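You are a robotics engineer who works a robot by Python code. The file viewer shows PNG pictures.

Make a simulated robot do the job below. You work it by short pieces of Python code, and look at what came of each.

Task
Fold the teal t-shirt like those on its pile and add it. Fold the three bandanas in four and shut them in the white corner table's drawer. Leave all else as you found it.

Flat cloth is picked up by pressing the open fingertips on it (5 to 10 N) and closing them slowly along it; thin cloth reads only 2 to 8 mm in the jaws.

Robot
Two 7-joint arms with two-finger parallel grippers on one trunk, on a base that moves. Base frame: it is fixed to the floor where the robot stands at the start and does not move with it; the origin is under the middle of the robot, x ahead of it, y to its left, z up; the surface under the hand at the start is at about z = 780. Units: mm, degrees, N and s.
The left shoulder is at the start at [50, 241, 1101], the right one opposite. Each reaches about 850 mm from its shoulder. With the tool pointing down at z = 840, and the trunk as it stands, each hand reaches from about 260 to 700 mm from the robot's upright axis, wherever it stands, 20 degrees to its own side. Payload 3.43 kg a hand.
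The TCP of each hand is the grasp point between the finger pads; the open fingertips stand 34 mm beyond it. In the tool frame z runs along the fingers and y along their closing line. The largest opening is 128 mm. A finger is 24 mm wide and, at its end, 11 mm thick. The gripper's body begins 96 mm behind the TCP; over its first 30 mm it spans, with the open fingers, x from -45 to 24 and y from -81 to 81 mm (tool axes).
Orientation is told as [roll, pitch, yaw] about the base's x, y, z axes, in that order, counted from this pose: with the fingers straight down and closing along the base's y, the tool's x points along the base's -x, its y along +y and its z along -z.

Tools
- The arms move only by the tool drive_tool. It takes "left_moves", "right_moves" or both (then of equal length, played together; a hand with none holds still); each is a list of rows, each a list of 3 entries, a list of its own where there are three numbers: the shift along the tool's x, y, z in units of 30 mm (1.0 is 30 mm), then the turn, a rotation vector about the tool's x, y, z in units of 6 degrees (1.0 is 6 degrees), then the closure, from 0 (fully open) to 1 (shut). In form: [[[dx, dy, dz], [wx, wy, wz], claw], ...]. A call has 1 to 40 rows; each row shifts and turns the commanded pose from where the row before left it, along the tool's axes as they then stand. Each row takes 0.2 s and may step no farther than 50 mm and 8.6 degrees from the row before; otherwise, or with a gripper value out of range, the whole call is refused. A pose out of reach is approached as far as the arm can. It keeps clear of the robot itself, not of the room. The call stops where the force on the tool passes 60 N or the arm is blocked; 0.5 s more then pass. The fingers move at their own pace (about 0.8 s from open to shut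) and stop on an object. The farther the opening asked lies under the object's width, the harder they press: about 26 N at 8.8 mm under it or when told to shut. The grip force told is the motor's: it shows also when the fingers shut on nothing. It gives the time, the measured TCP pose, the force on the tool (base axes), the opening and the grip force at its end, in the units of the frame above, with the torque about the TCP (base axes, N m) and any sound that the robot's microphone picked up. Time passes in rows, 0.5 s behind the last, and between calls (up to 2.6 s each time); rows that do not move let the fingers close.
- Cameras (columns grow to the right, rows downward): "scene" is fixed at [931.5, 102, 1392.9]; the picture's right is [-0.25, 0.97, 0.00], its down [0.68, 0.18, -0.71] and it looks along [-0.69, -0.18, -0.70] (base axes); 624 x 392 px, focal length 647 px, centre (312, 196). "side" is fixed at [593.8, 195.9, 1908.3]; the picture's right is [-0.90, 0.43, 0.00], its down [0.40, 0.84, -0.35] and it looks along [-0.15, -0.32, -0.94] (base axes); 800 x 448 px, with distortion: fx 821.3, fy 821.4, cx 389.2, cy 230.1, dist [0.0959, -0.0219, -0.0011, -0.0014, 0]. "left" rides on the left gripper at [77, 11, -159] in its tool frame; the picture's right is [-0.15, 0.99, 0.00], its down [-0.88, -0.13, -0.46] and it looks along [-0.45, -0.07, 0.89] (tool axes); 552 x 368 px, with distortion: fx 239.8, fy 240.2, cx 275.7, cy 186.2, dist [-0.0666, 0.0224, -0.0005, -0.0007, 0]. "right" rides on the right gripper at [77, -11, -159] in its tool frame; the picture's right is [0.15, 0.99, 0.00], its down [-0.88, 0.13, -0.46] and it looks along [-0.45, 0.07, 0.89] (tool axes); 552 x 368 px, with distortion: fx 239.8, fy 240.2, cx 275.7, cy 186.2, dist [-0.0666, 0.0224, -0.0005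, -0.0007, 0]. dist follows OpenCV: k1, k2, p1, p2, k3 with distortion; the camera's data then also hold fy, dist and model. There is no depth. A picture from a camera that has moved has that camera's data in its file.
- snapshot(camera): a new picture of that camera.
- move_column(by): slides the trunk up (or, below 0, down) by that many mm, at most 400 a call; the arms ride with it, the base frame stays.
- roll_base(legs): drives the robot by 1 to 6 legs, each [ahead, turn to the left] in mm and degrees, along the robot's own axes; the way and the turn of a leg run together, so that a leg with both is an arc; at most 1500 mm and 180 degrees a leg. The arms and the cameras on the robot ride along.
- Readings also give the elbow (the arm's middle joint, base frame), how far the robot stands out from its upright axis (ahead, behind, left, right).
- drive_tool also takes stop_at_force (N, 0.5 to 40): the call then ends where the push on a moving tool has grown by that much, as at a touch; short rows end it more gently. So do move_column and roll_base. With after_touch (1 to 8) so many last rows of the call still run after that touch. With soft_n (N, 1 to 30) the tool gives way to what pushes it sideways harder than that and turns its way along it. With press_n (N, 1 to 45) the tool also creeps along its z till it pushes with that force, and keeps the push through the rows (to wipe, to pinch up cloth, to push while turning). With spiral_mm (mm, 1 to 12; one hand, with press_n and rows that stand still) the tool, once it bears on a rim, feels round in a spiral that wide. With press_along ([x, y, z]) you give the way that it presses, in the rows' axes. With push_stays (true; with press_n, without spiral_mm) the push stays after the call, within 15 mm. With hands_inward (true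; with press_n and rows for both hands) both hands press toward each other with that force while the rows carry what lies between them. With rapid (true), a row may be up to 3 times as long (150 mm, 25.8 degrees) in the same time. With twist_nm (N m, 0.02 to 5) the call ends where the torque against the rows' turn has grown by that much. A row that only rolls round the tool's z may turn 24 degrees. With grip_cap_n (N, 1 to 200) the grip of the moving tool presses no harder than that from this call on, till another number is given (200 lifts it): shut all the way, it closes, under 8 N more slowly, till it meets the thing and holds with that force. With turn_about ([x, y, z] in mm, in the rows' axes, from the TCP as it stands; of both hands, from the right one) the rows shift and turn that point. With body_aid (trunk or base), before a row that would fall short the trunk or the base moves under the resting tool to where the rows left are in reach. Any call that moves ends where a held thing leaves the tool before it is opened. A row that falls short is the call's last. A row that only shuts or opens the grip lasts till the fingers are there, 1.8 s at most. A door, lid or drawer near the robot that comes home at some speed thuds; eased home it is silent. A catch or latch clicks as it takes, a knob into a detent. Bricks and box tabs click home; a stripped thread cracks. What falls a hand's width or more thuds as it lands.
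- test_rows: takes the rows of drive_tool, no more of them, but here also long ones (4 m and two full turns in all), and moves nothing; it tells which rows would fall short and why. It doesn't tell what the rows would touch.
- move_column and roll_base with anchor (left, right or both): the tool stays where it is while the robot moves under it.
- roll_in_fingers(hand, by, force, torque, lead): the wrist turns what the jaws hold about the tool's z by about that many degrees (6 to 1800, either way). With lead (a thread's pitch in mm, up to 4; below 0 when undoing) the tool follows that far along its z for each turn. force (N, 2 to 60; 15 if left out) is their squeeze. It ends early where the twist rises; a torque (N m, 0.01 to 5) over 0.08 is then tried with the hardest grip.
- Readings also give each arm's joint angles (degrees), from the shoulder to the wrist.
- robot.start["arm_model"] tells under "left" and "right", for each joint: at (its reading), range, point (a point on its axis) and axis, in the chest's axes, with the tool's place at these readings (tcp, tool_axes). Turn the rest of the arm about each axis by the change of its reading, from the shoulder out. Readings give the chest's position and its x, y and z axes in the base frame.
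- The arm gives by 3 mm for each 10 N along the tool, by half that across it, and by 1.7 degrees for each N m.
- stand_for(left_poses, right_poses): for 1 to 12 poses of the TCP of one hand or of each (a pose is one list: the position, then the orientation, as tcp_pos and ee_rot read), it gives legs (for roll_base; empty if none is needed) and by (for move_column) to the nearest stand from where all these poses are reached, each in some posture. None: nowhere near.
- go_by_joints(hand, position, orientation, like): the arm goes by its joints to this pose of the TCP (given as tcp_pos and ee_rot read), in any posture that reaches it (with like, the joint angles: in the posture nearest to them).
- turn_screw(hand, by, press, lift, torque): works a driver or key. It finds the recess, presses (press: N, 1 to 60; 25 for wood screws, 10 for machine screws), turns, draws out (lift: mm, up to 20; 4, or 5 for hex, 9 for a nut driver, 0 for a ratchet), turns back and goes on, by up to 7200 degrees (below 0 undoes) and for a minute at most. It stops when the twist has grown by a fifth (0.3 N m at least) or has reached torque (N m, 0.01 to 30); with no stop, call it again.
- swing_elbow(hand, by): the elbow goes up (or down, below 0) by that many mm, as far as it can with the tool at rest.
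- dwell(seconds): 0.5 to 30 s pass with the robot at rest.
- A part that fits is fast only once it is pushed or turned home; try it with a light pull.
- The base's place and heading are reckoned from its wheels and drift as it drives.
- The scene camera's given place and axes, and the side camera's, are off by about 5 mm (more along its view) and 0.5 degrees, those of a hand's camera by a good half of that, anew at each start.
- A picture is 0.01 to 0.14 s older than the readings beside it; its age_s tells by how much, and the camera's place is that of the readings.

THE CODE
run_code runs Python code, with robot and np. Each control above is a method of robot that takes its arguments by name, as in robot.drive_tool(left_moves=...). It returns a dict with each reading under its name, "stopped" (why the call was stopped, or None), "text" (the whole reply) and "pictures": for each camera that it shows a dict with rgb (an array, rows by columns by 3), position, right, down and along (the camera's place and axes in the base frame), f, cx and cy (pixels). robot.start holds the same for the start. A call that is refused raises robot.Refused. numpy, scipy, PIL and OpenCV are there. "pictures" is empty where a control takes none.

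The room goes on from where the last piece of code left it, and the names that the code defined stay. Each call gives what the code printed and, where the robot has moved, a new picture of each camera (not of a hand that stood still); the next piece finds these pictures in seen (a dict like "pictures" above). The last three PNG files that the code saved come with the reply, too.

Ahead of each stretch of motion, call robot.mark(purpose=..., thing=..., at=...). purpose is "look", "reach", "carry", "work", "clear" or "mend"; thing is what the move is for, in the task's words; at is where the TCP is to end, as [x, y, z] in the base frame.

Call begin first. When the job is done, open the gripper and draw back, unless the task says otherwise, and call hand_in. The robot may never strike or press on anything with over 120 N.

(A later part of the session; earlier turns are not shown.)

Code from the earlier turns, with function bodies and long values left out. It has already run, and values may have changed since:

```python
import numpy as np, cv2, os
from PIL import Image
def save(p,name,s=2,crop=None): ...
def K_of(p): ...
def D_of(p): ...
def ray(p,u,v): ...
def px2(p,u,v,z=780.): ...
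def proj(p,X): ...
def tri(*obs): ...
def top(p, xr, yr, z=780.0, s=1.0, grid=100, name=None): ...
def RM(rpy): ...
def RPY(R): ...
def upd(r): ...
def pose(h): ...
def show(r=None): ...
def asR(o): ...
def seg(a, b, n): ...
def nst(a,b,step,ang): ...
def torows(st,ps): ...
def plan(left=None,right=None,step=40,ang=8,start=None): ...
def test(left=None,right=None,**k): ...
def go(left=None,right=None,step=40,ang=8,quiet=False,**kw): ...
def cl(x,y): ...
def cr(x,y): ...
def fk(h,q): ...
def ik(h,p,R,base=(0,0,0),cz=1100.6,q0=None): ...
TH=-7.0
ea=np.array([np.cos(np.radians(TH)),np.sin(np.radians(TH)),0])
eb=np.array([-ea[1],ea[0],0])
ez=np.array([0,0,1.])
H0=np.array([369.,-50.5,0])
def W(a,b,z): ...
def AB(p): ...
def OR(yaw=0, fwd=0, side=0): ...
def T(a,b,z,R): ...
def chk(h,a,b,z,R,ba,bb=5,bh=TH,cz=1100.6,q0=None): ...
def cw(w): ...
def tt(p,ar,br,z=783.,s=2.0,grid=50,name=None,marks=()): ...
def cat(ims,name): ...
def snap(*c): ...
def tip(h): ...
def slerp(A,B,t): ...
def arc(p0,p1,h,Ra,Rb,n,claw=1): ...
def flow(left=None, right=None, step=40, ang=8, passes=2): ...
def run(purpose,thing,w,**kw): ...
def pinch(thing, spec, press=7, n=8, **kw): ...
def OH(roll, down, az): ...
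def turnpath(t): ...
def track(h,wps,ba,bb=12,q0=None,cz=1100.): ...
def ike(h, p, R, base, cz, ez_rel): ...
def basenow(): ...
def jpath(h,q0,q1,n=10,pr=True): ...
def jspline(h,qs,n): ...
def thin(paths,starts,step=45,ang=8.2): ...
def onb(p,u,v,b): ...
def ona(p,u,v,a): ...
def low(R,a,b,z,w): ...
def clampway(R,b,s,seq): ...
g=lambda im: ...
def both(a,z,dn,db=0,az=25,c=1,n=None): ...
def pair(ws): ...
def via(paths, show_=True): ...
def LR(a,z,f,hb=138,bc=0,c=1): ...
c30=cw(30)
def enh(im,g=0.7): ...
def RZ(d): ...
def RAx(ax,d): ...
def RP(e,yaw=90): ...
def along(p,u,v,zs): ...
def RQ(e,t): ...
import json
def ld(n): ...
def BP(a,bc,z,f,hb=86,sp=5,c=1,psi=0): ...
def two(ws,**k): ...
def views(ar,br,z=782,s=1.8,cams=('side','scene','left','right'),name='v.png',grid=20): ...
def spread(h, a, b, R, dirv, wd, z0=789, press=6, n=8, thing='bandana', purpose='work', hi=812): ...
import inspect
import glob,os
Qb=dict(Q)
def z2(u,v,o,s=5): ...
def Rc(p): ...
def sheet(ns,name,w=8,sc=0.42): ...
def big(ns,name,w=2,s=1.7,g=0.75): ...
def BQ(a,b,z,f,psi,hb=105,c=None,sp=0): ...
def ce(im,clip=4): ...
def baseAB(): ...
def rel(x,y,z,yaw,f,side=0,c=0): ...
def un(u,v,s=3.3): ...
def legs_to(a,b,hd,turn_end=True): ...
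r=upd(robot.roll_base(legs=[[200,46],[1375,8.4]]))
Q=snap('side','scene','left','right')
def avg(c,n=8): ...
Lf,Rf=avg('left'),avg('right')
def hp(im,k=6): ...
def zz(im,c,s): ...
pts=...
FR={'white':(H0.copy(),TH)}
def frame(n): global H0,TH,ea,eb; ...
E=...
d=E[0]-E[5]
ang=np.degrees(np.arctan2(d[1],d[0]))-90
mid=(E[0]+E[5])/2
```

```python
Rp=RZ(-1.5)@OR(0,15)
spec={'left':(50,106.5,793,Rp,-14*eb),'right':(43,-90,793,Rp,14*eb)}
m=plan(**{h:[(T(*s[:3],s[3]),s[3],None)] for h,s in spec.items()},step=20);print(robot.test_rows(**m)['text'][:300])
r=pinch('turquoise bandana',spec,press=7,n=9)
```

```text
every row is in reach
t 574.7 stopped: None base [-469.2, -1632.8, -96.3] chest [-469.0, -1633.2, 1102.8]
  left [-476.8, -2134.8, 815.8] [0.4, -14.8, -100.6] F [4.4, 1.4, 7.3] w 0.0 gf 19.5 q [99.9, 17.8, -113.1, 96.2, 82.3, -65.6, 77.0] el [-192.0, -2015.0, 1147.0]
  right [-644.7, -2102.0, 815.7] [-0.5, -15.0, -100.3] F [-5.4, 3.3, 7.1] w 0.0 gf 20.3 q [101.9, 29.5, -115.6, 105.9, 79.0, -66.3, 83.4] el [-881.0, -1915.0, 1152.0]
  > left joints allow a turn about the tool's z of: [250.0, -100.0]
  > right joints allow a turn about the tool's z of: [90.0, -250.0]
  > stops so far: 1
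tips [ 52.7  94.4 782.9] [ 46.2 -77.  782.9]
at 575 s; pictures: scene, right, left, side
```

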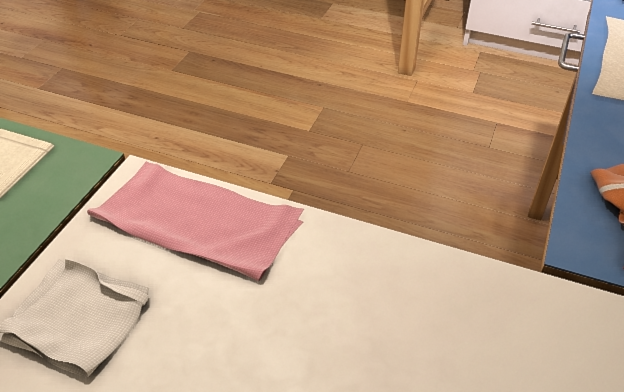

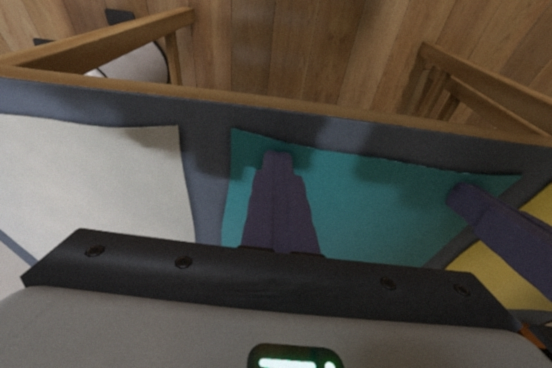

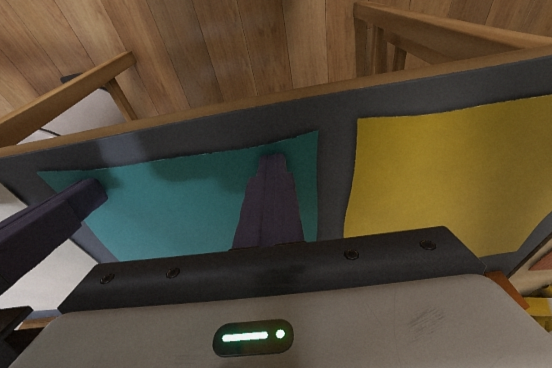

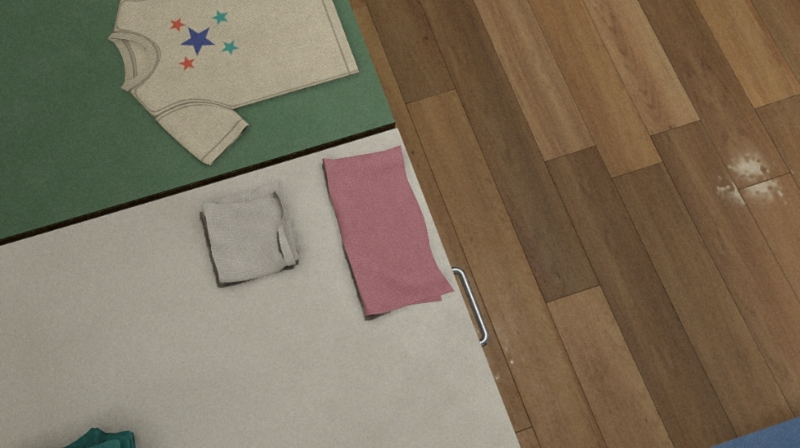

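```python
frame('white')
cur={h:pose(h) for h in('left','right')};Qn=snap('left','right')
def toolof(p,h):
    P0,R0_=cur[h];c=Qn[h];Rct=Rc(c)@R0_;pct=R0_.T@(np.array(c['position'])-P0)
    R=Rc(p).T@Rct;return np.array(p['position'])-R@pct,R
allp=[f[:-4] for f in sorted(os.listdir('pics')) if f.endswith('png') and ('left' in f or 'right' in f)]
prev={}
for n in allp:
    h=n.split('_')[1];d=json.load(open('pics/'+n+'.json'));P,R=toolof(d,h);t=P+34*R[:,2]
    if h in prev and np.linalg.norm(prev[h]-t)<1.5: continue
    prev[h]=t
    low=t[2]-12*abs(R[2,0])
    if low<783.5 and t[2]>770: print(n,AB(t).round(1),'tilt x %.0f y %.0f'%(np.degrees(np.arcsin(R[2,0])),np.degrees(np.arcsin(R[2,1]))),'low %.1f'%low)
frame('far')
cat([tt(Qn['left'],(-20,160),(-140,180),782,2.8,grid=20),tt(Lf,(-20,160),(-140,180),782,2.8,grid=20)],'s2.png')
```

```text
019_left [  21.6 -138.7  782.1] tilt x 0 y 0 low 782.1
019_right [ 326.8 -225.4  782.4] tilt x 0 y -0 low 782.3
021_left [  21.7 -127.4  782.5] tilt x 0 y -1 low 782.5
022_right [ 327.3 -213.6  782.3] tilt x 0 y -0 low 782.3
054_left [328.  201.9 782.3] tilt x -0 y 0 low 782.3
055_right [ 21.1 122.3 782.1] tilt x -0 y 0 low 782.1
092_left [379.5  58.1 786.7] tilt x 17 y -0 low 783.2
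093_right [381.8 -55.2 786.9] tilt x 17 y 1 low 783.2
103_left [382.4  56.9 786.4] tilt x 17 y 4 low 782.9
104_right [391.2 -52.8 786.3] tilt x 17 y -3 low 782.8
230_right [162.6 -66.7 785. ] tilt x -16 y -1 low 781.6
383_left [ 26.7 114.3 782.8] tilt x -0 y 0 low 782.7
384_right [  28.2 -137.6  782.3] tilt x 0 y 0 low 782.3
399_right [ 365.2 -253.6  786.2] tilt x -13 y 0 low 783.5
407_right [ 363.1 -250.4  784.3] tilt x -13 y 0 low 781.5
418_left [  37.7 -136.1  782.4] tilt x -0 y -0 low 782.4
418_right [ 344.4 -204.6  785. ] tilt x -13 y -0 low 782.2
442_left [349.4 188.1 785. ] tilt x -13 y -0 low 782.2
442_right [ 35.  109.2 782.1] tilt x 0 y 1 low 782.1
476_left [396.2  26.8 786.5] tilt x -17 y -3 low 783.1
476_right [388.3 -68.  786.1] tilt x -16 y 2 low 782.8
494_left [387.3  10.7 787.2] tilt x -20 y -2 low 783.2
495_right [386.8 -49.8 786.5] tilt x -19 y 2 low 782.6
503_left [390.2  11.2 787.1] tilt x -19 y -5 low 783.2
611_left [ 451.1 -616.2  785.5] tilt x -20 y -0 low 781.3
612_right [ 441.  -787.4  786. ] tilt x -25 y -0 low 781.0
678_left [272.2 -69.2 783.7] tilt x -10 y 0 low 781.5
679_right [ 233.1 -278.   783.2] tilt x -10 y 0 low 781.1
693_left [272.5 -92.  782.8] tilt x -6 y 1 low 781.5
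725_left [ 244.2 -194.   783.4] tilt x -1 y -0 low 783.2
751_left [ 444.5 -359.7  786.6] tilt x -26 y 0 low 781.3
752_right [ 440.1 -527.1  786.5] tilt x -28 y -0 low 780.9
796_left [ 40.2 -36.4 786.3] tilt x -17 y -3 low 782.8
797_right [  24.6 -240.1  785.9] tilt x -17 y 3 low 782.4
812_left [-613.2  353.8  782.5] tilt x -12 y 0 low 780.0
813_right [-433.8  343.1  782. ] tilt x -12 y -0 low 779.5
864_left [ -585.8 -2180.5   782.9] tilt x -15 y 0 low 779.9
864_right [ -757.  -2168.5   782.9] tilt x -15 y -0 low 779.8
at 575 s; pictures: s2.png
```

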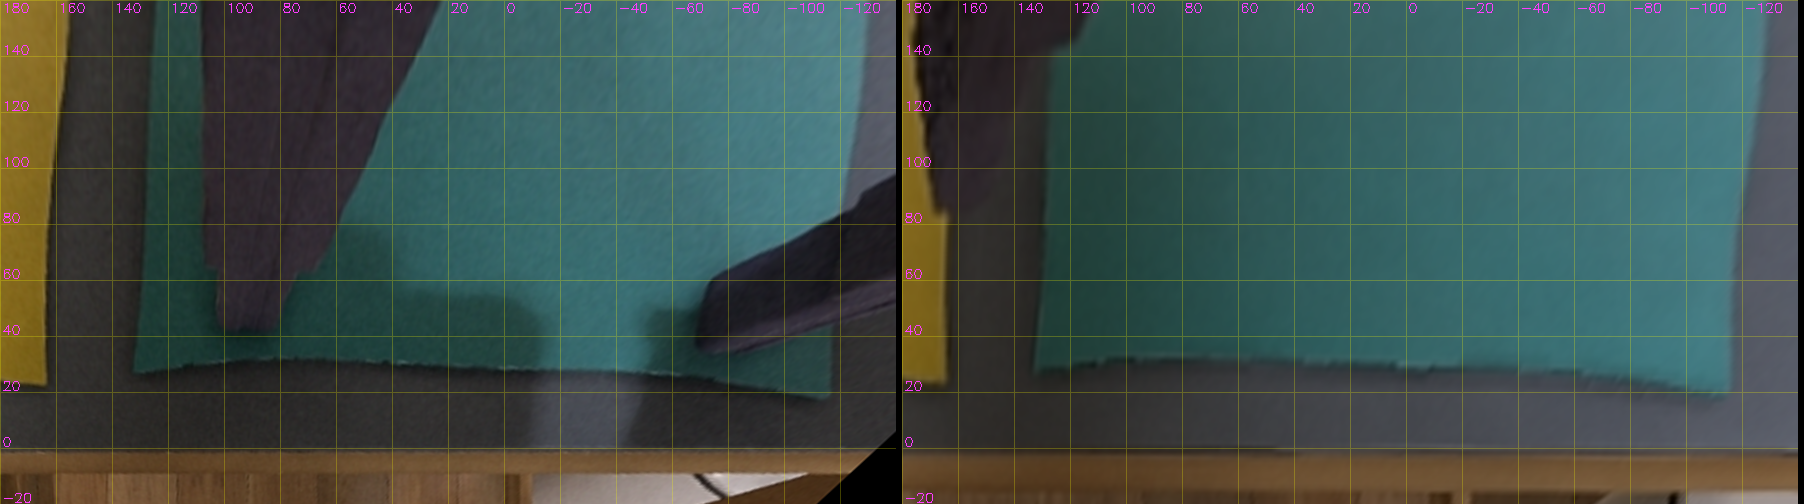

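```python
sides=[f[:-4] for f in sorted(os.listdir('pics')) if f.endswith('side.png')]
def edge_u(im,rows,u0,u1):
    x=im[rows[0]:rows[1],u0:u1].astype(float);g=(x[...,0]-x[...,1])/(x.sum(-1)+1)
    lo,hi=g[:,-3:].mean(),g[:,:3].mean()
    return u0+((g-lo)/(hi-lo)).sum(1).mean(),hi-lo
out=[]
for n in sides:
    im=ld(n)['rgb'];u,c=edge_u(im,(165,185),104,128);u2,c2=edge_u(im,(70,100),76,100);out.append((n[:3],round(u,2),round(c,2),round(u2,2),round(c2,2)))
print(len(out));print([o for o in out[:6]]);print([o for o in out if 560<int(o[0])<755])
```

```text
242
[('000', np.float64(114.81), np.float64(0.22), np.float64(89.25), np.float64(0.22)), ('001', np.float64(114.81), np.float64(0.23), np.float64(89.12), np.float64(0.22)), ('003', np.float64(114.77), np.float64(0.23), np.float64(89.21), np.float64(0.23)), ('007', np.float64(114.73), np.float64(0.23), np.float64(89.22), np.float64(0.23)), ('009', np.float64(114.73), np.float64(0.23), np.float64(89.32), np.float64(0.22)), ('012', np.float64(114.81), np.float64(0.23), np.float64(89.1), np.float64(0.22))]
[('561', np.float64(114.88), np.float64(0.23), np.float64(89.05), np.float64(0.23)), ('562', np.float64(114.99), np.float64(0.23), np.float64(89.13), np.float64(0.22)), ('566', np.float64(114.98), np.float64(0.23), np.float64(89.22), np.float64(0.22)), ('567', np.float64(114.83), np.float64(0.23), np.float64(89.14), np.float64(0.22)), ('571', np.float64(114.86), np.float64(0.23), np.float64(89.16), np.float64(0.22)), ('572', np.float64(114.95), np.float64(0.23), np.float64(89.19), np.float64(0.22)), ('576', np.float64(114.72), np.float64(0.22), np.float64(89.14), np.float64(0.22)), ('577', np.float64(114.72), np.float64(0.22), np.float64(89.2), np.float64(0.22)), ('581', np.float64(114.9), np.float64(0.23), np.float64(89.1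), np.float64(0.22)), ('582', np.float64(114.7), np.float64(0.23), np.float64(89.12), np.float64(0.22)), ('586', np.float64(114.88), np.float64(0.23), np.float64(89.19), np.float64(0.22)), ('587', np.float64(114.89), np.float64(0.23), np.float64(89.21), np.float64(0.22)), ('591', np.float64(114.8), np.float64(0.23), np.float64(89.2), np.float64(0.22)), ('592', np.float64(114.74), np.float64(0.23), np.float64(89.1), np.float64(0.23)), ('597', np.float64(114.72), np.float64(0.23), np.float64(89.29), np.float64(0.22)), ('600', np.float64(114.78), np.float64(0.23), np.float64(89.35), np.float64(0.22)), ('604', np.float64(114.82), np.float64(0.23), np.float64(89.26), np.float64(0.23)), ('607', np.float64(114.66), np.float64(0.22), np.float64(88.99), np.float64(0.23)), ('610', np.float64(115.05), np.float64(0.23), np.float64(89.28), np.float64(0.23)), ('613', np.float64(114.75), np.float64(0.23), np.float64(89.15), np.float64(0.23)), ('616', np.float64(114.87), np.float64(0.23), np.float64(89.1), np.float64(0.22)), ('620', np.float64(114.89), np.float64(0.23), np.float64(89.27), np.float64(0.22)), ('622', np.float64(114.8), np.float64(0.23), np.float64(89.21), np.float64(0.22)), ('626', np.float64(115.1), np.float64(0.23), np.float64(89.36), np.float64(0.23)), ('629', np.float64(114.92), np.float64(0.23), np.float64(89.27), np.float64(0.22)), ('633', np.float64(114.81), np.float64(0.23), np.float64(89.25), np.float64(0.22)), ('636', np.float64(111.11), np.float64(0.11), np.float64(89.31), np.float64(0.22)), ('640', np.float64(111.08), np.float64(0.11), np.float64(89.14), np.float64(0.22)), ('642', np.float64(112.09), np.float64(0.11), np.float64(89.16), np.float64(0.23)), ('646', np.float64(111.34), np.float64(0.11), np.float64(89.17), np.float64(0.23)), ('649', np.float64(114.85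), np.float64(0.22), np.float64(89.38), np.float64(0.23)), ('655', np.float64(114.79), np.float64(0.23), np.float64(89.1), np.float64(0.22)), ('659', np.float64(115.03), np.float64(0.23), np.float64(89.12), np.float64(0.22)), ('662', np.float64(114.8), np.float64(0.23), np.float64(89.24), np.float64(0.22)), ('666', np.float64(114.7), np.float64(0.23), np.float64(89.3), np.float64(0.23)), ('669', np.float64(114.82), np.float64(0.23), np.float64(89.34), np.float64(0.22)), ('673', np.float64(114.59), np.float64(0.23), np.float64(89.2), np.float64(0.22)), ('677', np.float64(114.91), np.float64(0.23), np.float64(89.2), np.float64(0.22)), ('681', np.float64(114.81), np.float64(0.23), np.float64(89.32), np.float64(0.22)), ('684', np.float64(114.71), np.float64(0.23), np.float64(89.4), np.float64(0.23)), ('688', np.float64(114.82), np.float64(0.22), np.float64(89.56), np.float64(0.24)), ('692', np.float64(114.73), np.float64(0.23), np.float64(89.56), np.float64(0.23)), ('696', np.float64(114.75), np.float64(0.23), np.float64(89.51), np.float64(0.23)), ('699', np.float64(114.83), np.float64(0.23), np.float64(89.49), np.float64(0.24)), ('703', np.float64(114.86), np.float64(0.23), np.float64(89.2), np.float64(0.23)), ('706', np.float64(114.77), np.float64(0.22), np.float64(89.34), np.float64(0.23)), ('710', np.float64(114.78), np.float64(0.23), np.float64(89.27), np.float64(0.23)), ('714', np.float64(114.82), np.float64(0.23), np.float64(89.33), np.float64(0.24)), ('718', np.float64(114.92), np.float64(0.23), np.float64(89.49), np.float64(0.24)), ('724', np.float64(114.78), np.float64(0.23), np.float64(89.39), np.float64(0.23)), ('728', np.float64(114.84), np.float64(0.23), np.float64(89.39), np.float64(0.24)), ('736', np.float64(114.81), np.float64(0.23), np.float64(89.44), np.float64(0.23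)), ('740', np.float64(114.71), np.float64(0.23), np.float64(89.43), np.float64(0.24)), ('744', np.float64(116.08), np.float64(0.22), np.float64(84.1), np.float64(0.1)), ('747', np.float64(115.99), np.float64(0.22), np.float64(85.1), np.float64(0.1)), ('750', np.float64(116.28), np.float64(0.13), np.float64(89.89), np.float64(0.1)), ('753', np.float64(116.04), np.float64(0.14), np.float64(88.57), np.float64(0.09)), ('754', np.float64(116.29), np.float64(0.13), np.float64(89.12), np.float64(0.1))]
at 575 s; pictures: none, as the robot has not moved
```

```python
w=flow(left=[(T(52,96,800,Rp),Rp,1),(T(50,106.5,825,Rp),Rp,c30,4)],right=[(T(46,-79,800,Rp),Rp,1),(T(43,-90,825,Rp),Rp,c30,4)],step=10,passes=1)
r=run('mend','turquoise bandana',w)
r=upd(robot.dwell(seconds=3));print(r['text'][:1500])
Q=snap('side','scene','left','right')
cat([tt(Q['left'],(-20,160),(-140,180),782,2.8,grid=20),tt(Q['right'],(-20,160),(-160,160),782,2.8,grid=20)],'s1.png')
```

```text
t 577.0 stopped: None base [-469.2, -1632.8, -96.3] chest [-469.3, -1634.4, 1102.7]
  left [-466.2, -2134.3, 853.8] [-0.3, -15.1, -100.1] F [0.0, -1.9, -1.2] w 30.1 gf 0.1 q [103.5, 21.4, -110.2, 99.6, 85.1, -68.5, 75.8] el [-173.0, -2009.0, 1165.0]
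  right [-656.7, -2097.6, 854.5] [0.6, -15.0, -100.5] F [0.4, 0.0, -0.9] w 30.1 gf 0.1 q [105.8, 33.9, -112.8, 109.2, 82.8, -69.1, 80.5] el [-900.0, -1898.0, 1168.0]
  > left joints allow a turn about the tool's z of: [240.0, -100.0]
  > right joints allow a turn about the tool's z of: [90.0, -250.0]
  > stops so far: 1
tips [ 50.8 104.5 821. ] [ 43.7 -88.9 821.7]
time: 580.0
left_tcp_pos: [-466.3, -2134.2, 853.6]
left_ee_rot: [-0.4, -15.1, -100.1]
left_ft_force: [0.0, -1.8, -1.3]
left_mean force: [-0.05, -1.86, -1.24]
left_wrist_torque: [0.29, -0.19, 0.01]
left_grip_width: 30.1
left_grasp_force: 0.0
left_joint angles: [103.5, 21.4, -110.2, 99.6, 85.1, -68.5, 75.8]
left_elbow: [-173.0, -2009.0, 1165.0]
right_tcp_pos: [-656.7, -2097.6, 854.5]
right_ee_rot: [0.6, -15.1, -100.5]
right_ft_force: [0.4, 0.1, -0.8]
right_mean force: [0.46, 0.09, -0.82]
right_wrist_torque: [-0.2, 0.16, -0.06]
right_grip_width: 30.1
right_grasp_force: 0.0
right_joint angles: [105.8, 33.9, -112.8, 109.2, 82.8, -69.1, 80.5]
right_elbow: [-900.0, -1898.0, 1168.0]
trunk travel left (down, up): [-273.0, 128.0]
robot x, y, heading: [-469.2, -1632.8, -96.3]
stands out: [520.0, 280.0, 400.0, 460.0]
chest position: [-469.3, -1634.4, 1102.7]
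chest axes: [[-0.1117, -0.9937, 0.0], [0.9937, -0.1117, 0.0], [0.0, 0.0, 1.0]]
stops so far: 1
at 580 s; pictures: scene, right, left, side, s1.png
```

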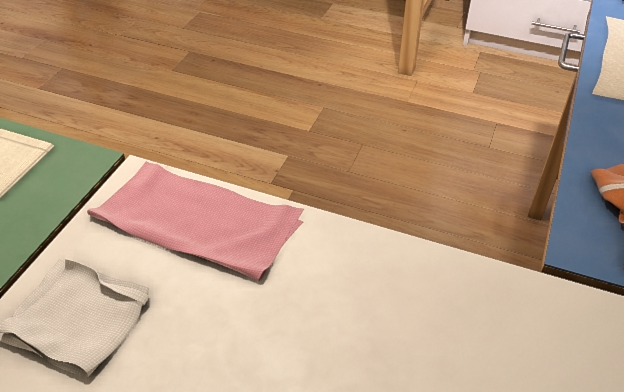

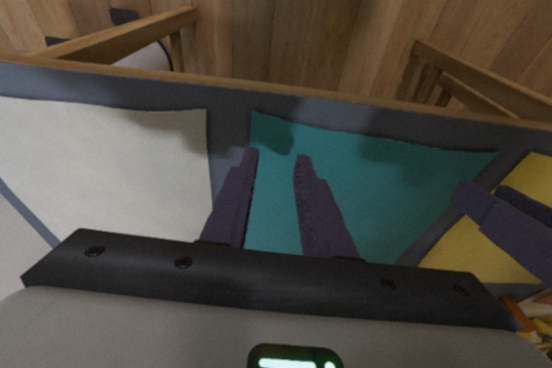

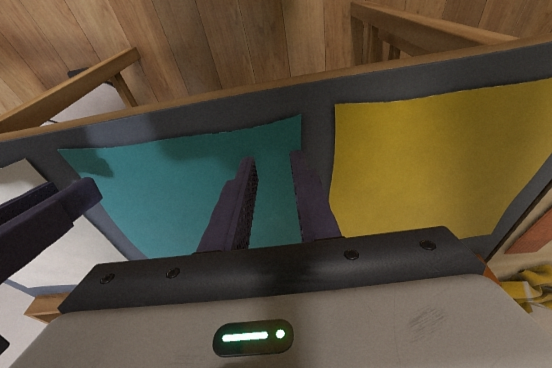

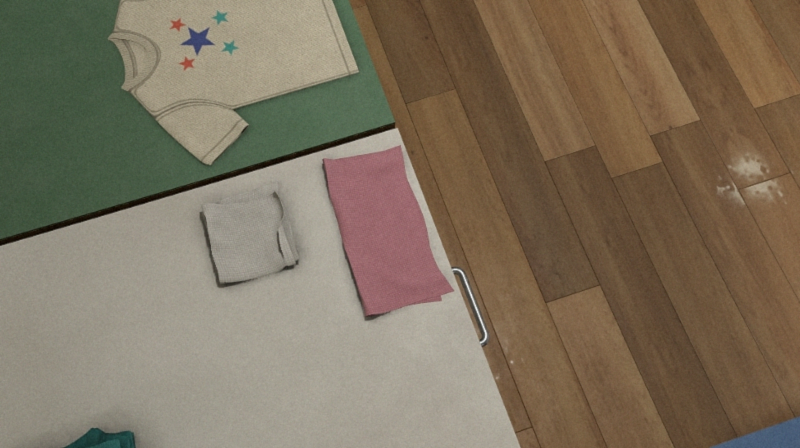

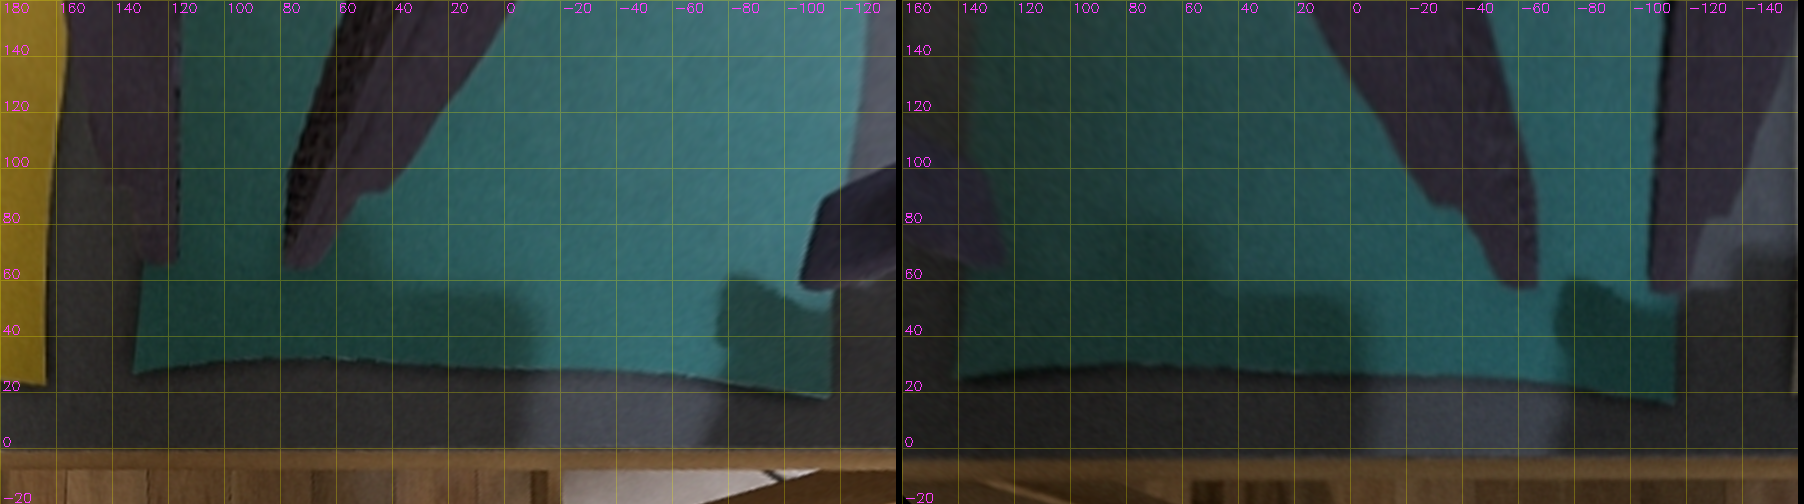

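```python
Rp=RZ(-1.5)@OR(0,4)
spec={'left':(54,106.5,790,Rp,-14*eb),'right':(47,-90,790,Rp,14*eb)}
m=plan(**{h:[(T(*s[:3],s[3]),s[3],None)] for h,s in spec.items()},step=20);print(robot.test_rows(**m)['text'][:300])
r=pinch('turquoise bandana',spec,press=9,n=14)
```

```text
every row is in reach
t 585.4 stopped: None base [-469.2, -1632.8, -96.3] chest [-469.0, -1633.0, 1102.8]
  left [-479.0, -2142.3, 814.5] [0.3, -4.0, -100.6] F [4.7, 2.0, 9.4] w 0.0 gf 20.1 q [96.0, 14.8, -108.4, 82.6, 94.5, -72.6, 62.6] el [-208.0, -2019.0, 1128.0]
  right [-646.2, -2108.7, 814.5] [-0.2, -4.0, -100.1] F [-5.6, 3.7, 9.0] w 0.0 gf 20.4 q [98.4, 27.8, -111.1, 93.8, 92.8, -71.2, 68.4] el [-873.0, -1922.0, 1137.0]
  > left joints allow a turn about the tool's z of: [230.0, -110.0]
  > right joints allow a turn about the tool's z of: [100.0, -240.0]
  > stops so far: 1
tips [ 54.2  93.5 780.6] [ 46.7 -77.1 780.6]
at 585 s; pictures: scene, right, left, side
```

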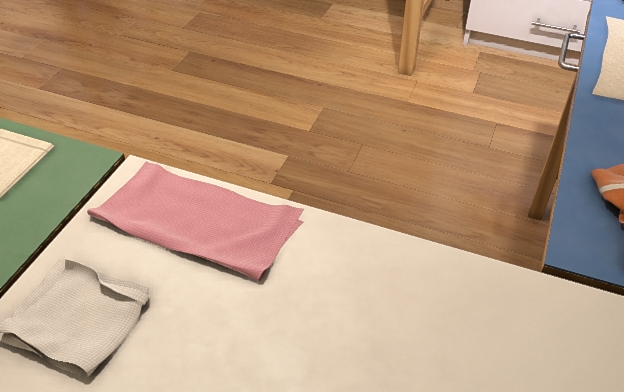

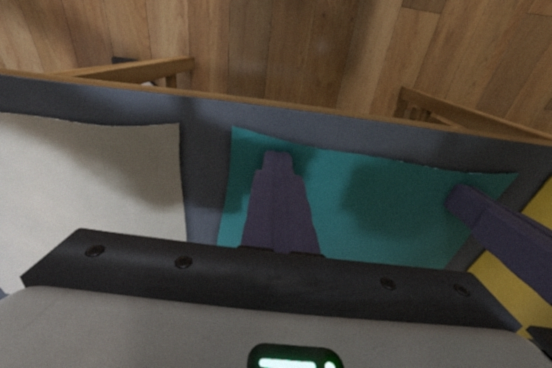

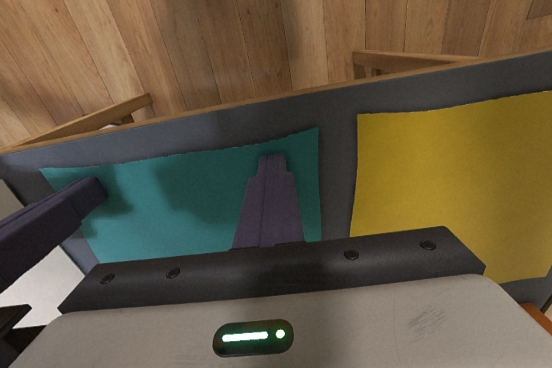

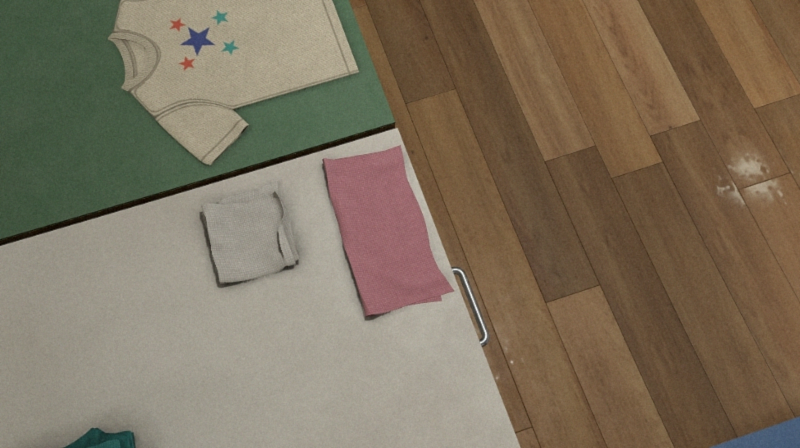

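```python
Lg,Rg=avg('left',12),avg('right',12)
Image.fromarray(enh(zz(hp(Lg['rgb'],2.5),(150,70,552,290),4.5),0.7)).save('s3.png')
Image.fromarray(enh(zz(hp(Rg['rgb'],2.5),(0,90,402,290),4.5),0.85)).save('s4.png')
Image.fromarray(zz(hp(ld('605_left')['rgb'],2.5),(150,70,552,270),4.5)).save('s2.png')
```

```text
left noise 5.699309081593874
right noise 5.486215992740098
at 585 s; pictures: s3.png, s4.png, s2.png
```

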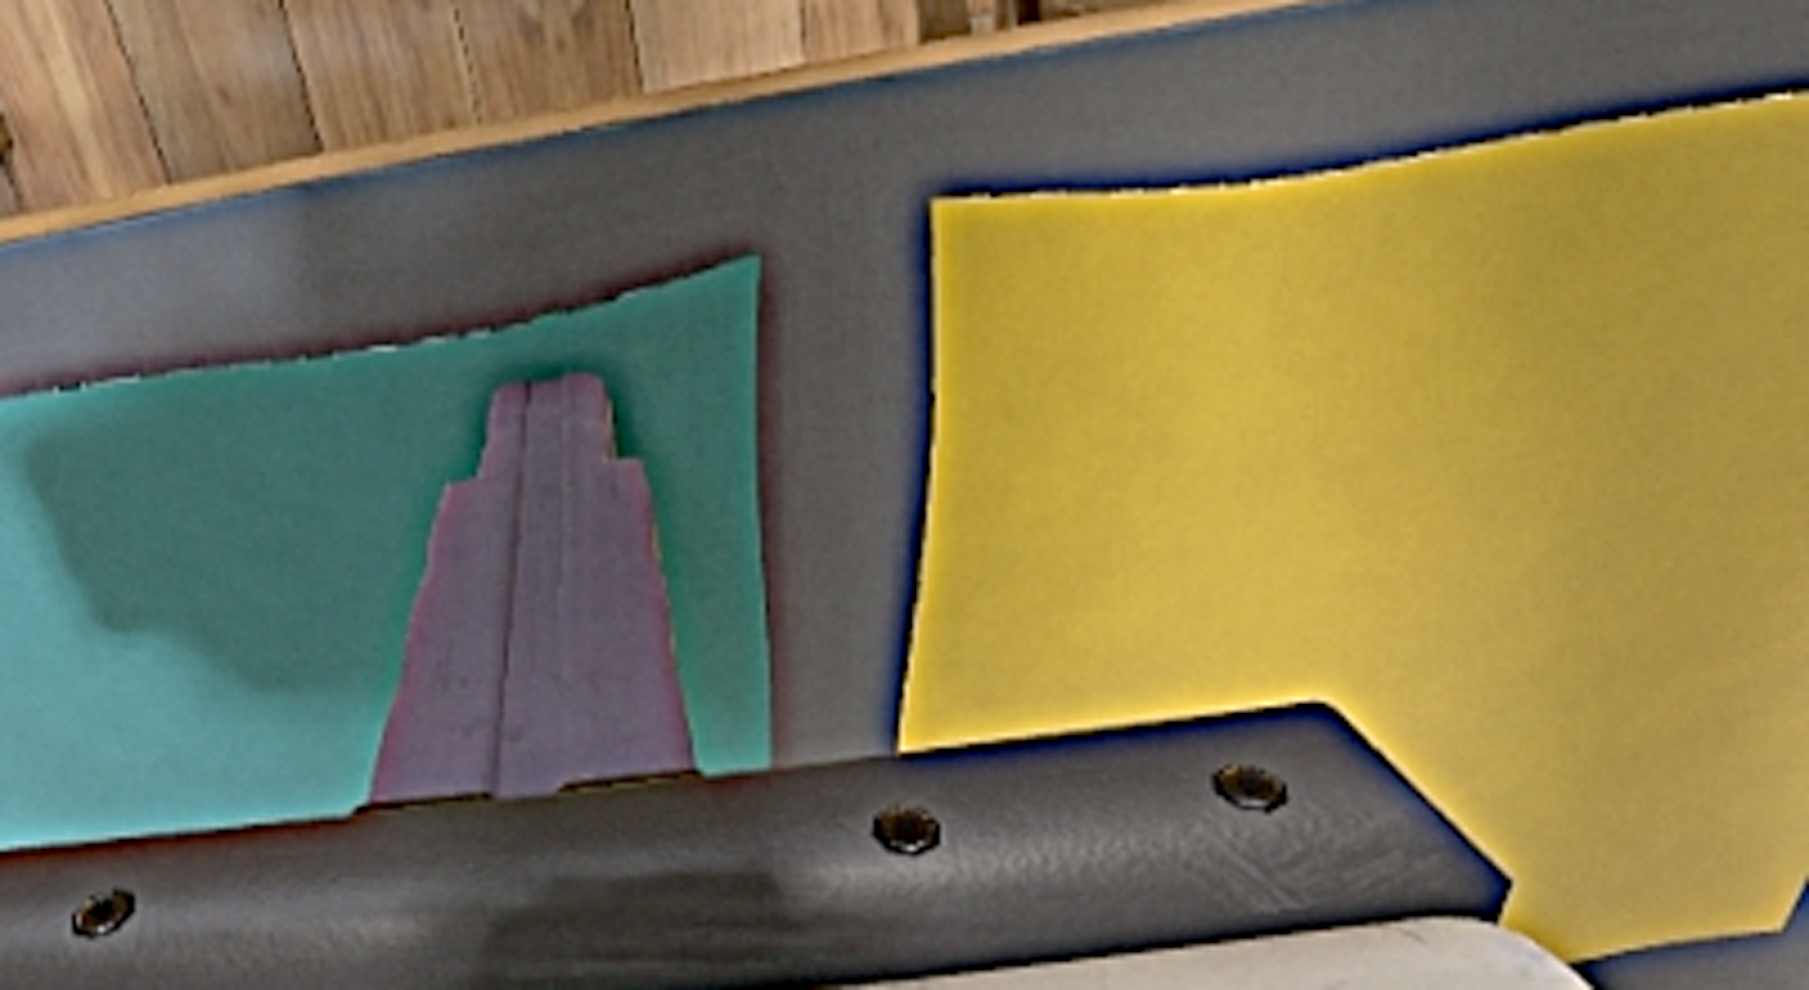

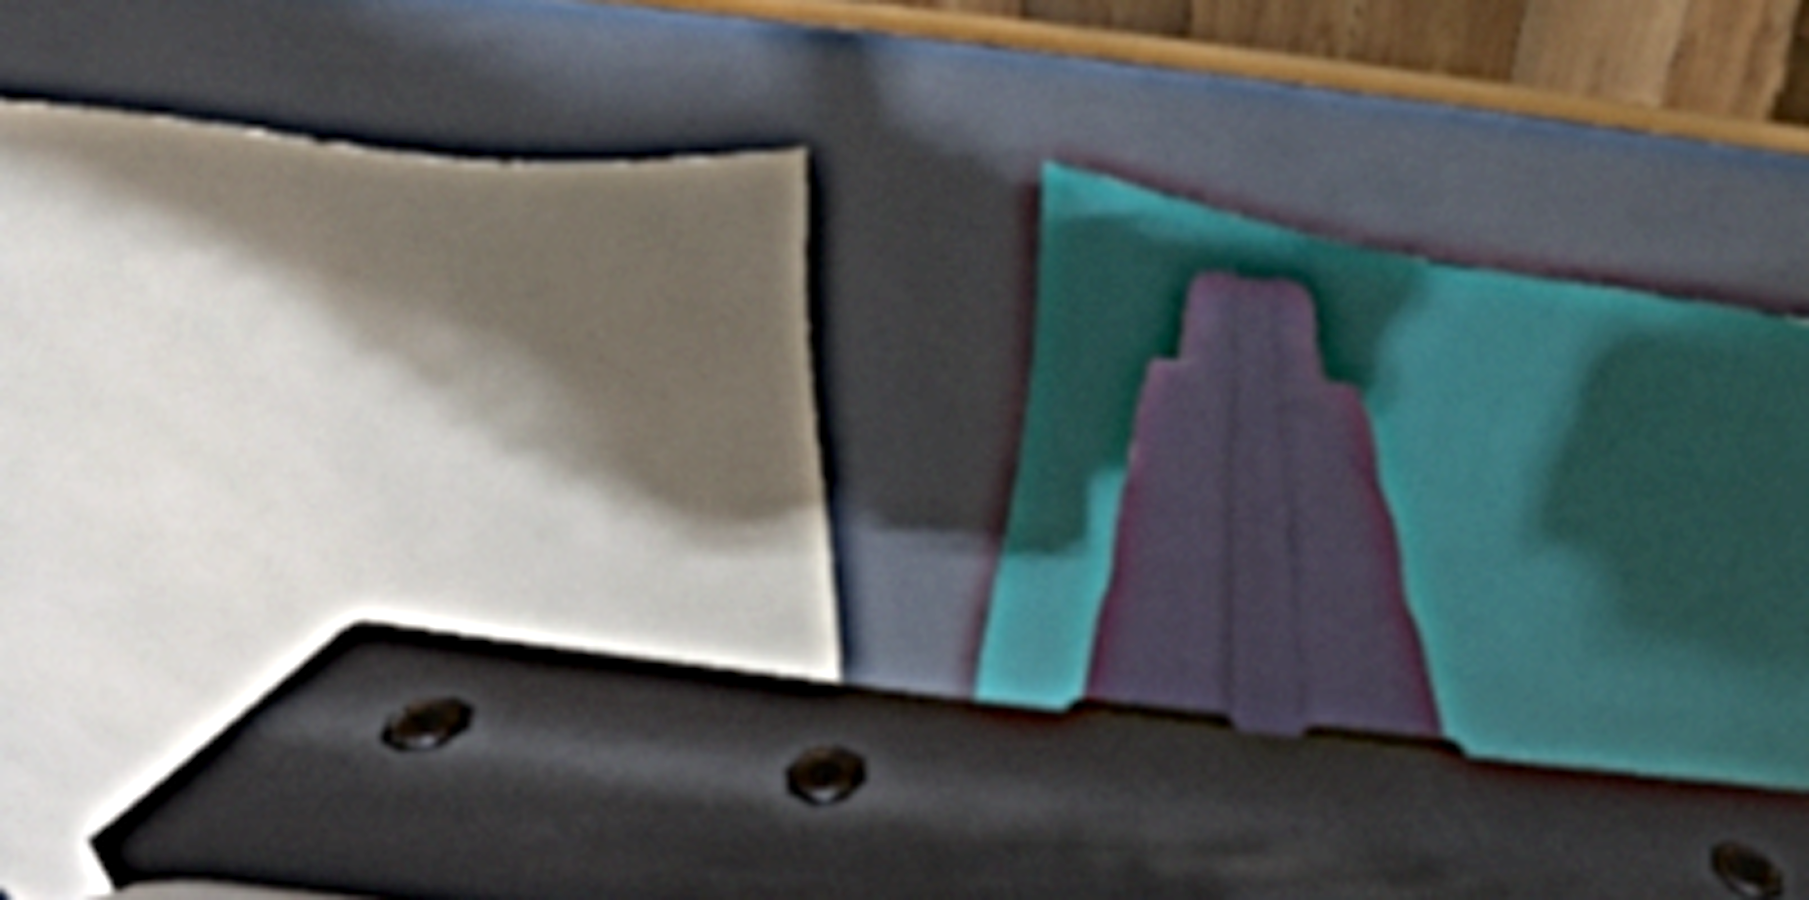

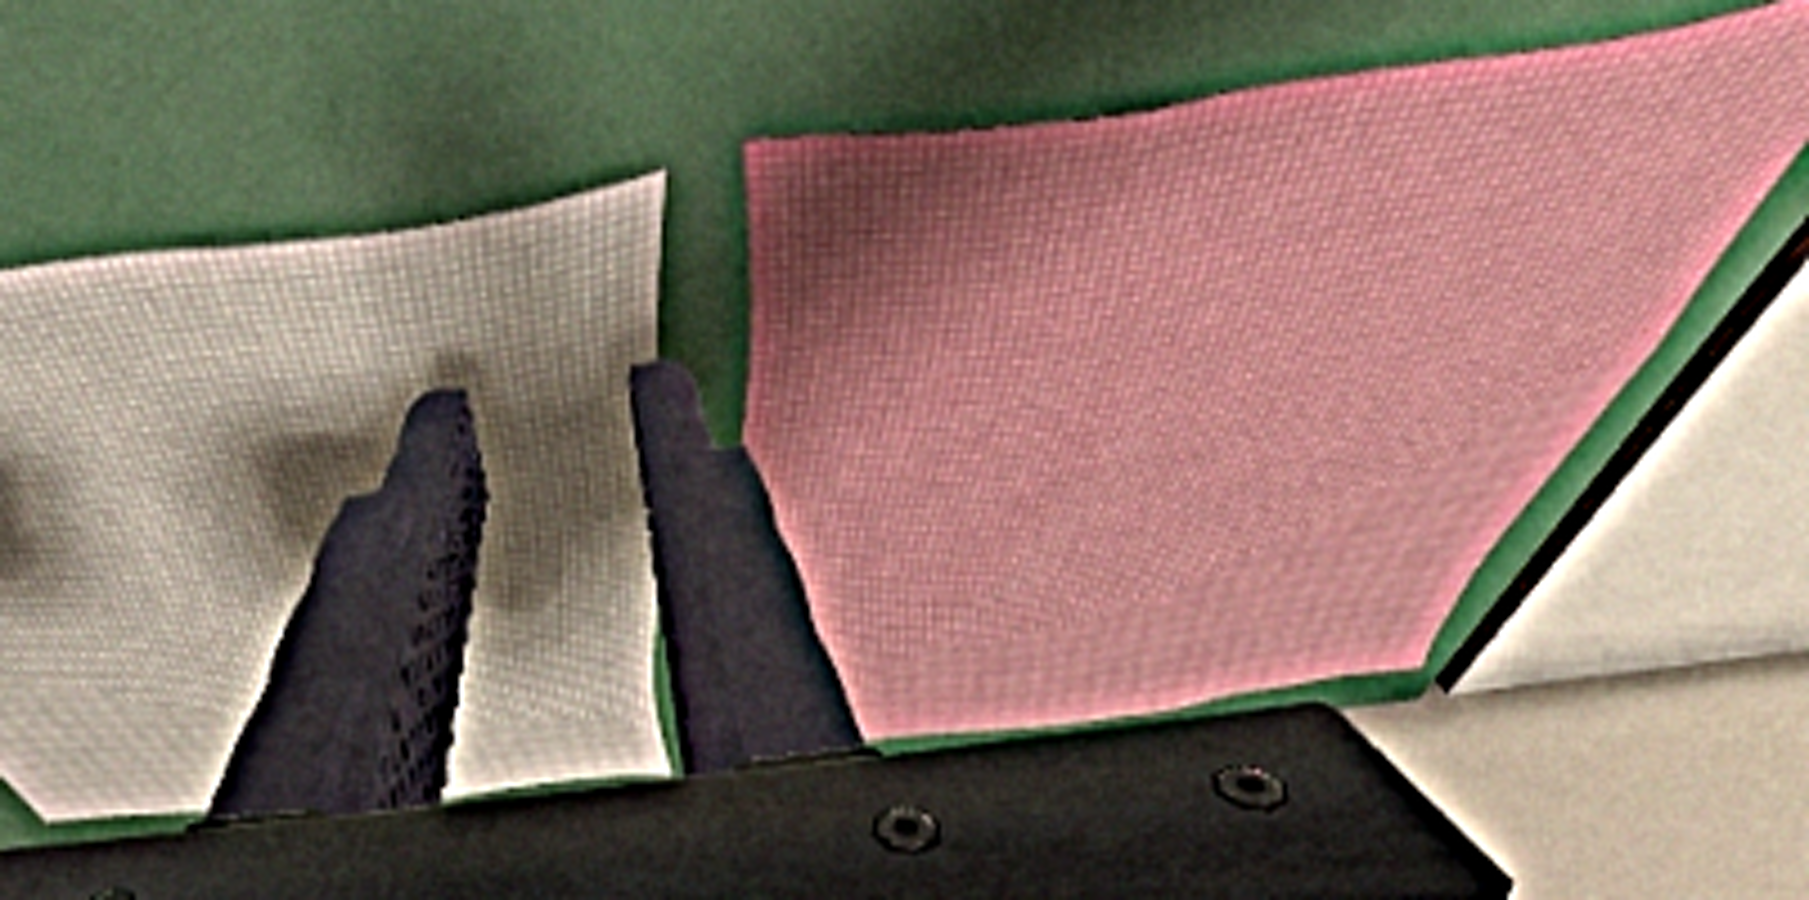

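```python
def edge_v(im,cols,v0,v1):
    x=im[v0:v1,cols[0]:cols[1]].astype(float);g=(x[...,0]-x[...,1])/(x.sum(-1)+1)
    lo,hi=g[-2:].mean(),g[:2].mean()
    return v0+((g-lo)/(hi-lo)).sum(0).mean(),hi-lo
IM={n:ld(n)['rgb'] for n in sides}
rows=[]
for n in sides:
    im=IM[n];rows.append((int(n[:3]),*edge_v(im,(70,110),188,210),*edge_v(im,(20,60),55,78),*edge_v(im,(270,320),74,106),*edge_v(im,(135,150),100,135)))
rows=np.array(rows)
im=np.full((900,1800,3),255,np.uint8)
for k in range(4):
    v=rows[:,1+2*k];c=rows[:,2+2*k];m=np.median(v[:100]);ok=np.abs(c/np.median(c[:20])-1)<0.15;y0=110+220*k
    for d_ in(-1,0,1): cv2.line(im,(0,y0+80*d_),(1800,y0+80*d_),(200,200,200),1)
    for x,y,o in zip(rows[:,0],v,ok):
        if o: cv2.circle(im,(int(x*2),int(np.clip(y0+(y-m)*80,y0-105,y0+105))),2,(200,0,0),-1)
for x in range(0,900,100): cv2.putText(im,str(x),(2*x,895),0,0.5,(0,0,0),1)
Image.fromarray(im).save('s1.png')
```

```text
at 585 s; pictures: s1.png
```

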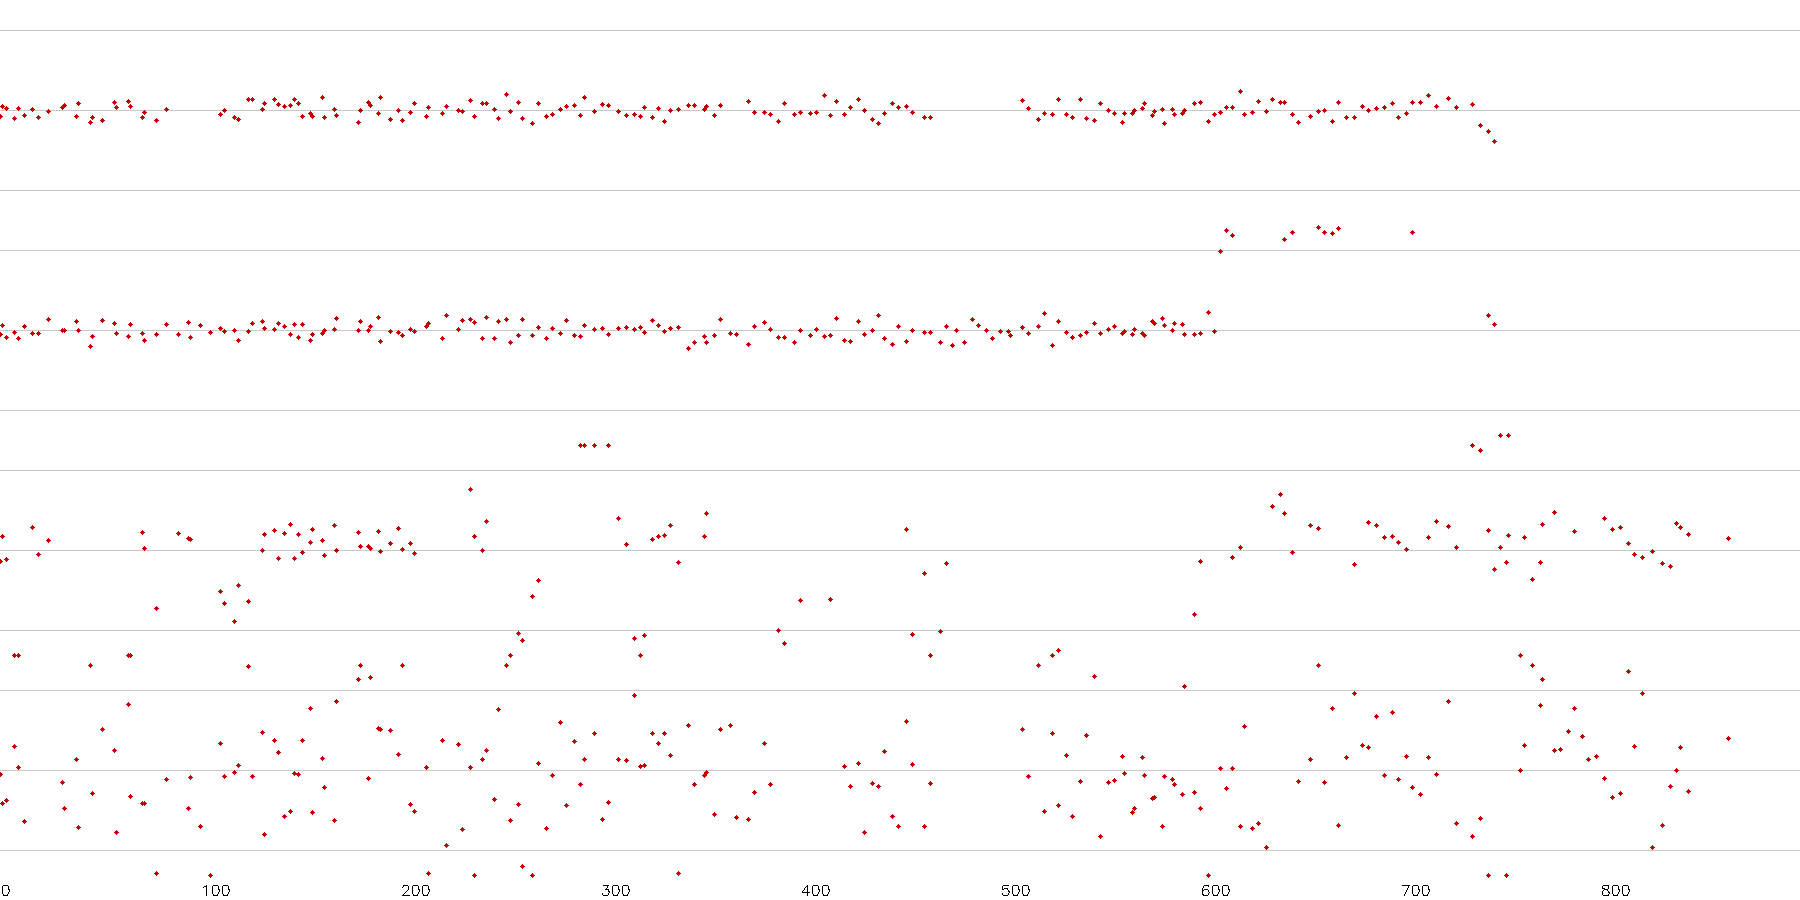

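```python
Rp=OR(0,12)
w=flow(left=[(T(54,100,808,Rp),Rp,0.93),(T(49,180,822,Rp),Rp,c30),(T(48,191,800,Rp),Rp,c30)],right=[(T(47,-84,808,Rp),Rp,0.93),(T(46,-170,822,Rp),Rp,c30),(T(46,-181,800,Rp),Rp,c30)],step=20,passes=1)
r=run('reach','yellow and white bandanas',w,quiet=True)
spec={'left':(48,191,790,Rp,14*eb),'right':(46,-181,790,Rp,-14*eb)}
if r and not r['stopped']: r=pinch('yellow and white bandanas',spec,press=7,n=9)
```

```text
tips [ 47.5 189.9 795.2] [  47.  -180.3  794.7]
t 591.7 stopped: None base [-469.2, -1632.8, -96.3] chest [-468.9, -1633.3, 1101.7]
  left [-368.5, -2150.7, 815.6] [-0.6, -12.1, -98.8] F [-2.4, 2.4, 7.2] w 0.0 gf 20.7 q [99.7, 36.1, -112.8, 102.0, 83.2, -65.9, 65.3] el [-97.0, -1987.0, 1138.0]
  right [-760.6, -2087.0, 815.5] [0.4, -12.2, -98.8] F [4.9, 2.0, 7.3] w 0.0 gf 20.7 q [102.1, 49.9, -115.8, 108.8, 81.0, -65.7, 63.3] el [-962.0, -1841.0, 1138.0]
  > left joints allow a turn about the tool's z of: [230.0, -110.0]
  > right joints allow a turn about the tool's z of: [110.0, -230.0]
  > stops so far: 1
tips [ 50.2 203.6 782.4] [  47.6 -193.1  782.3]
at 592 s; pictures: scene, right, left, side
```

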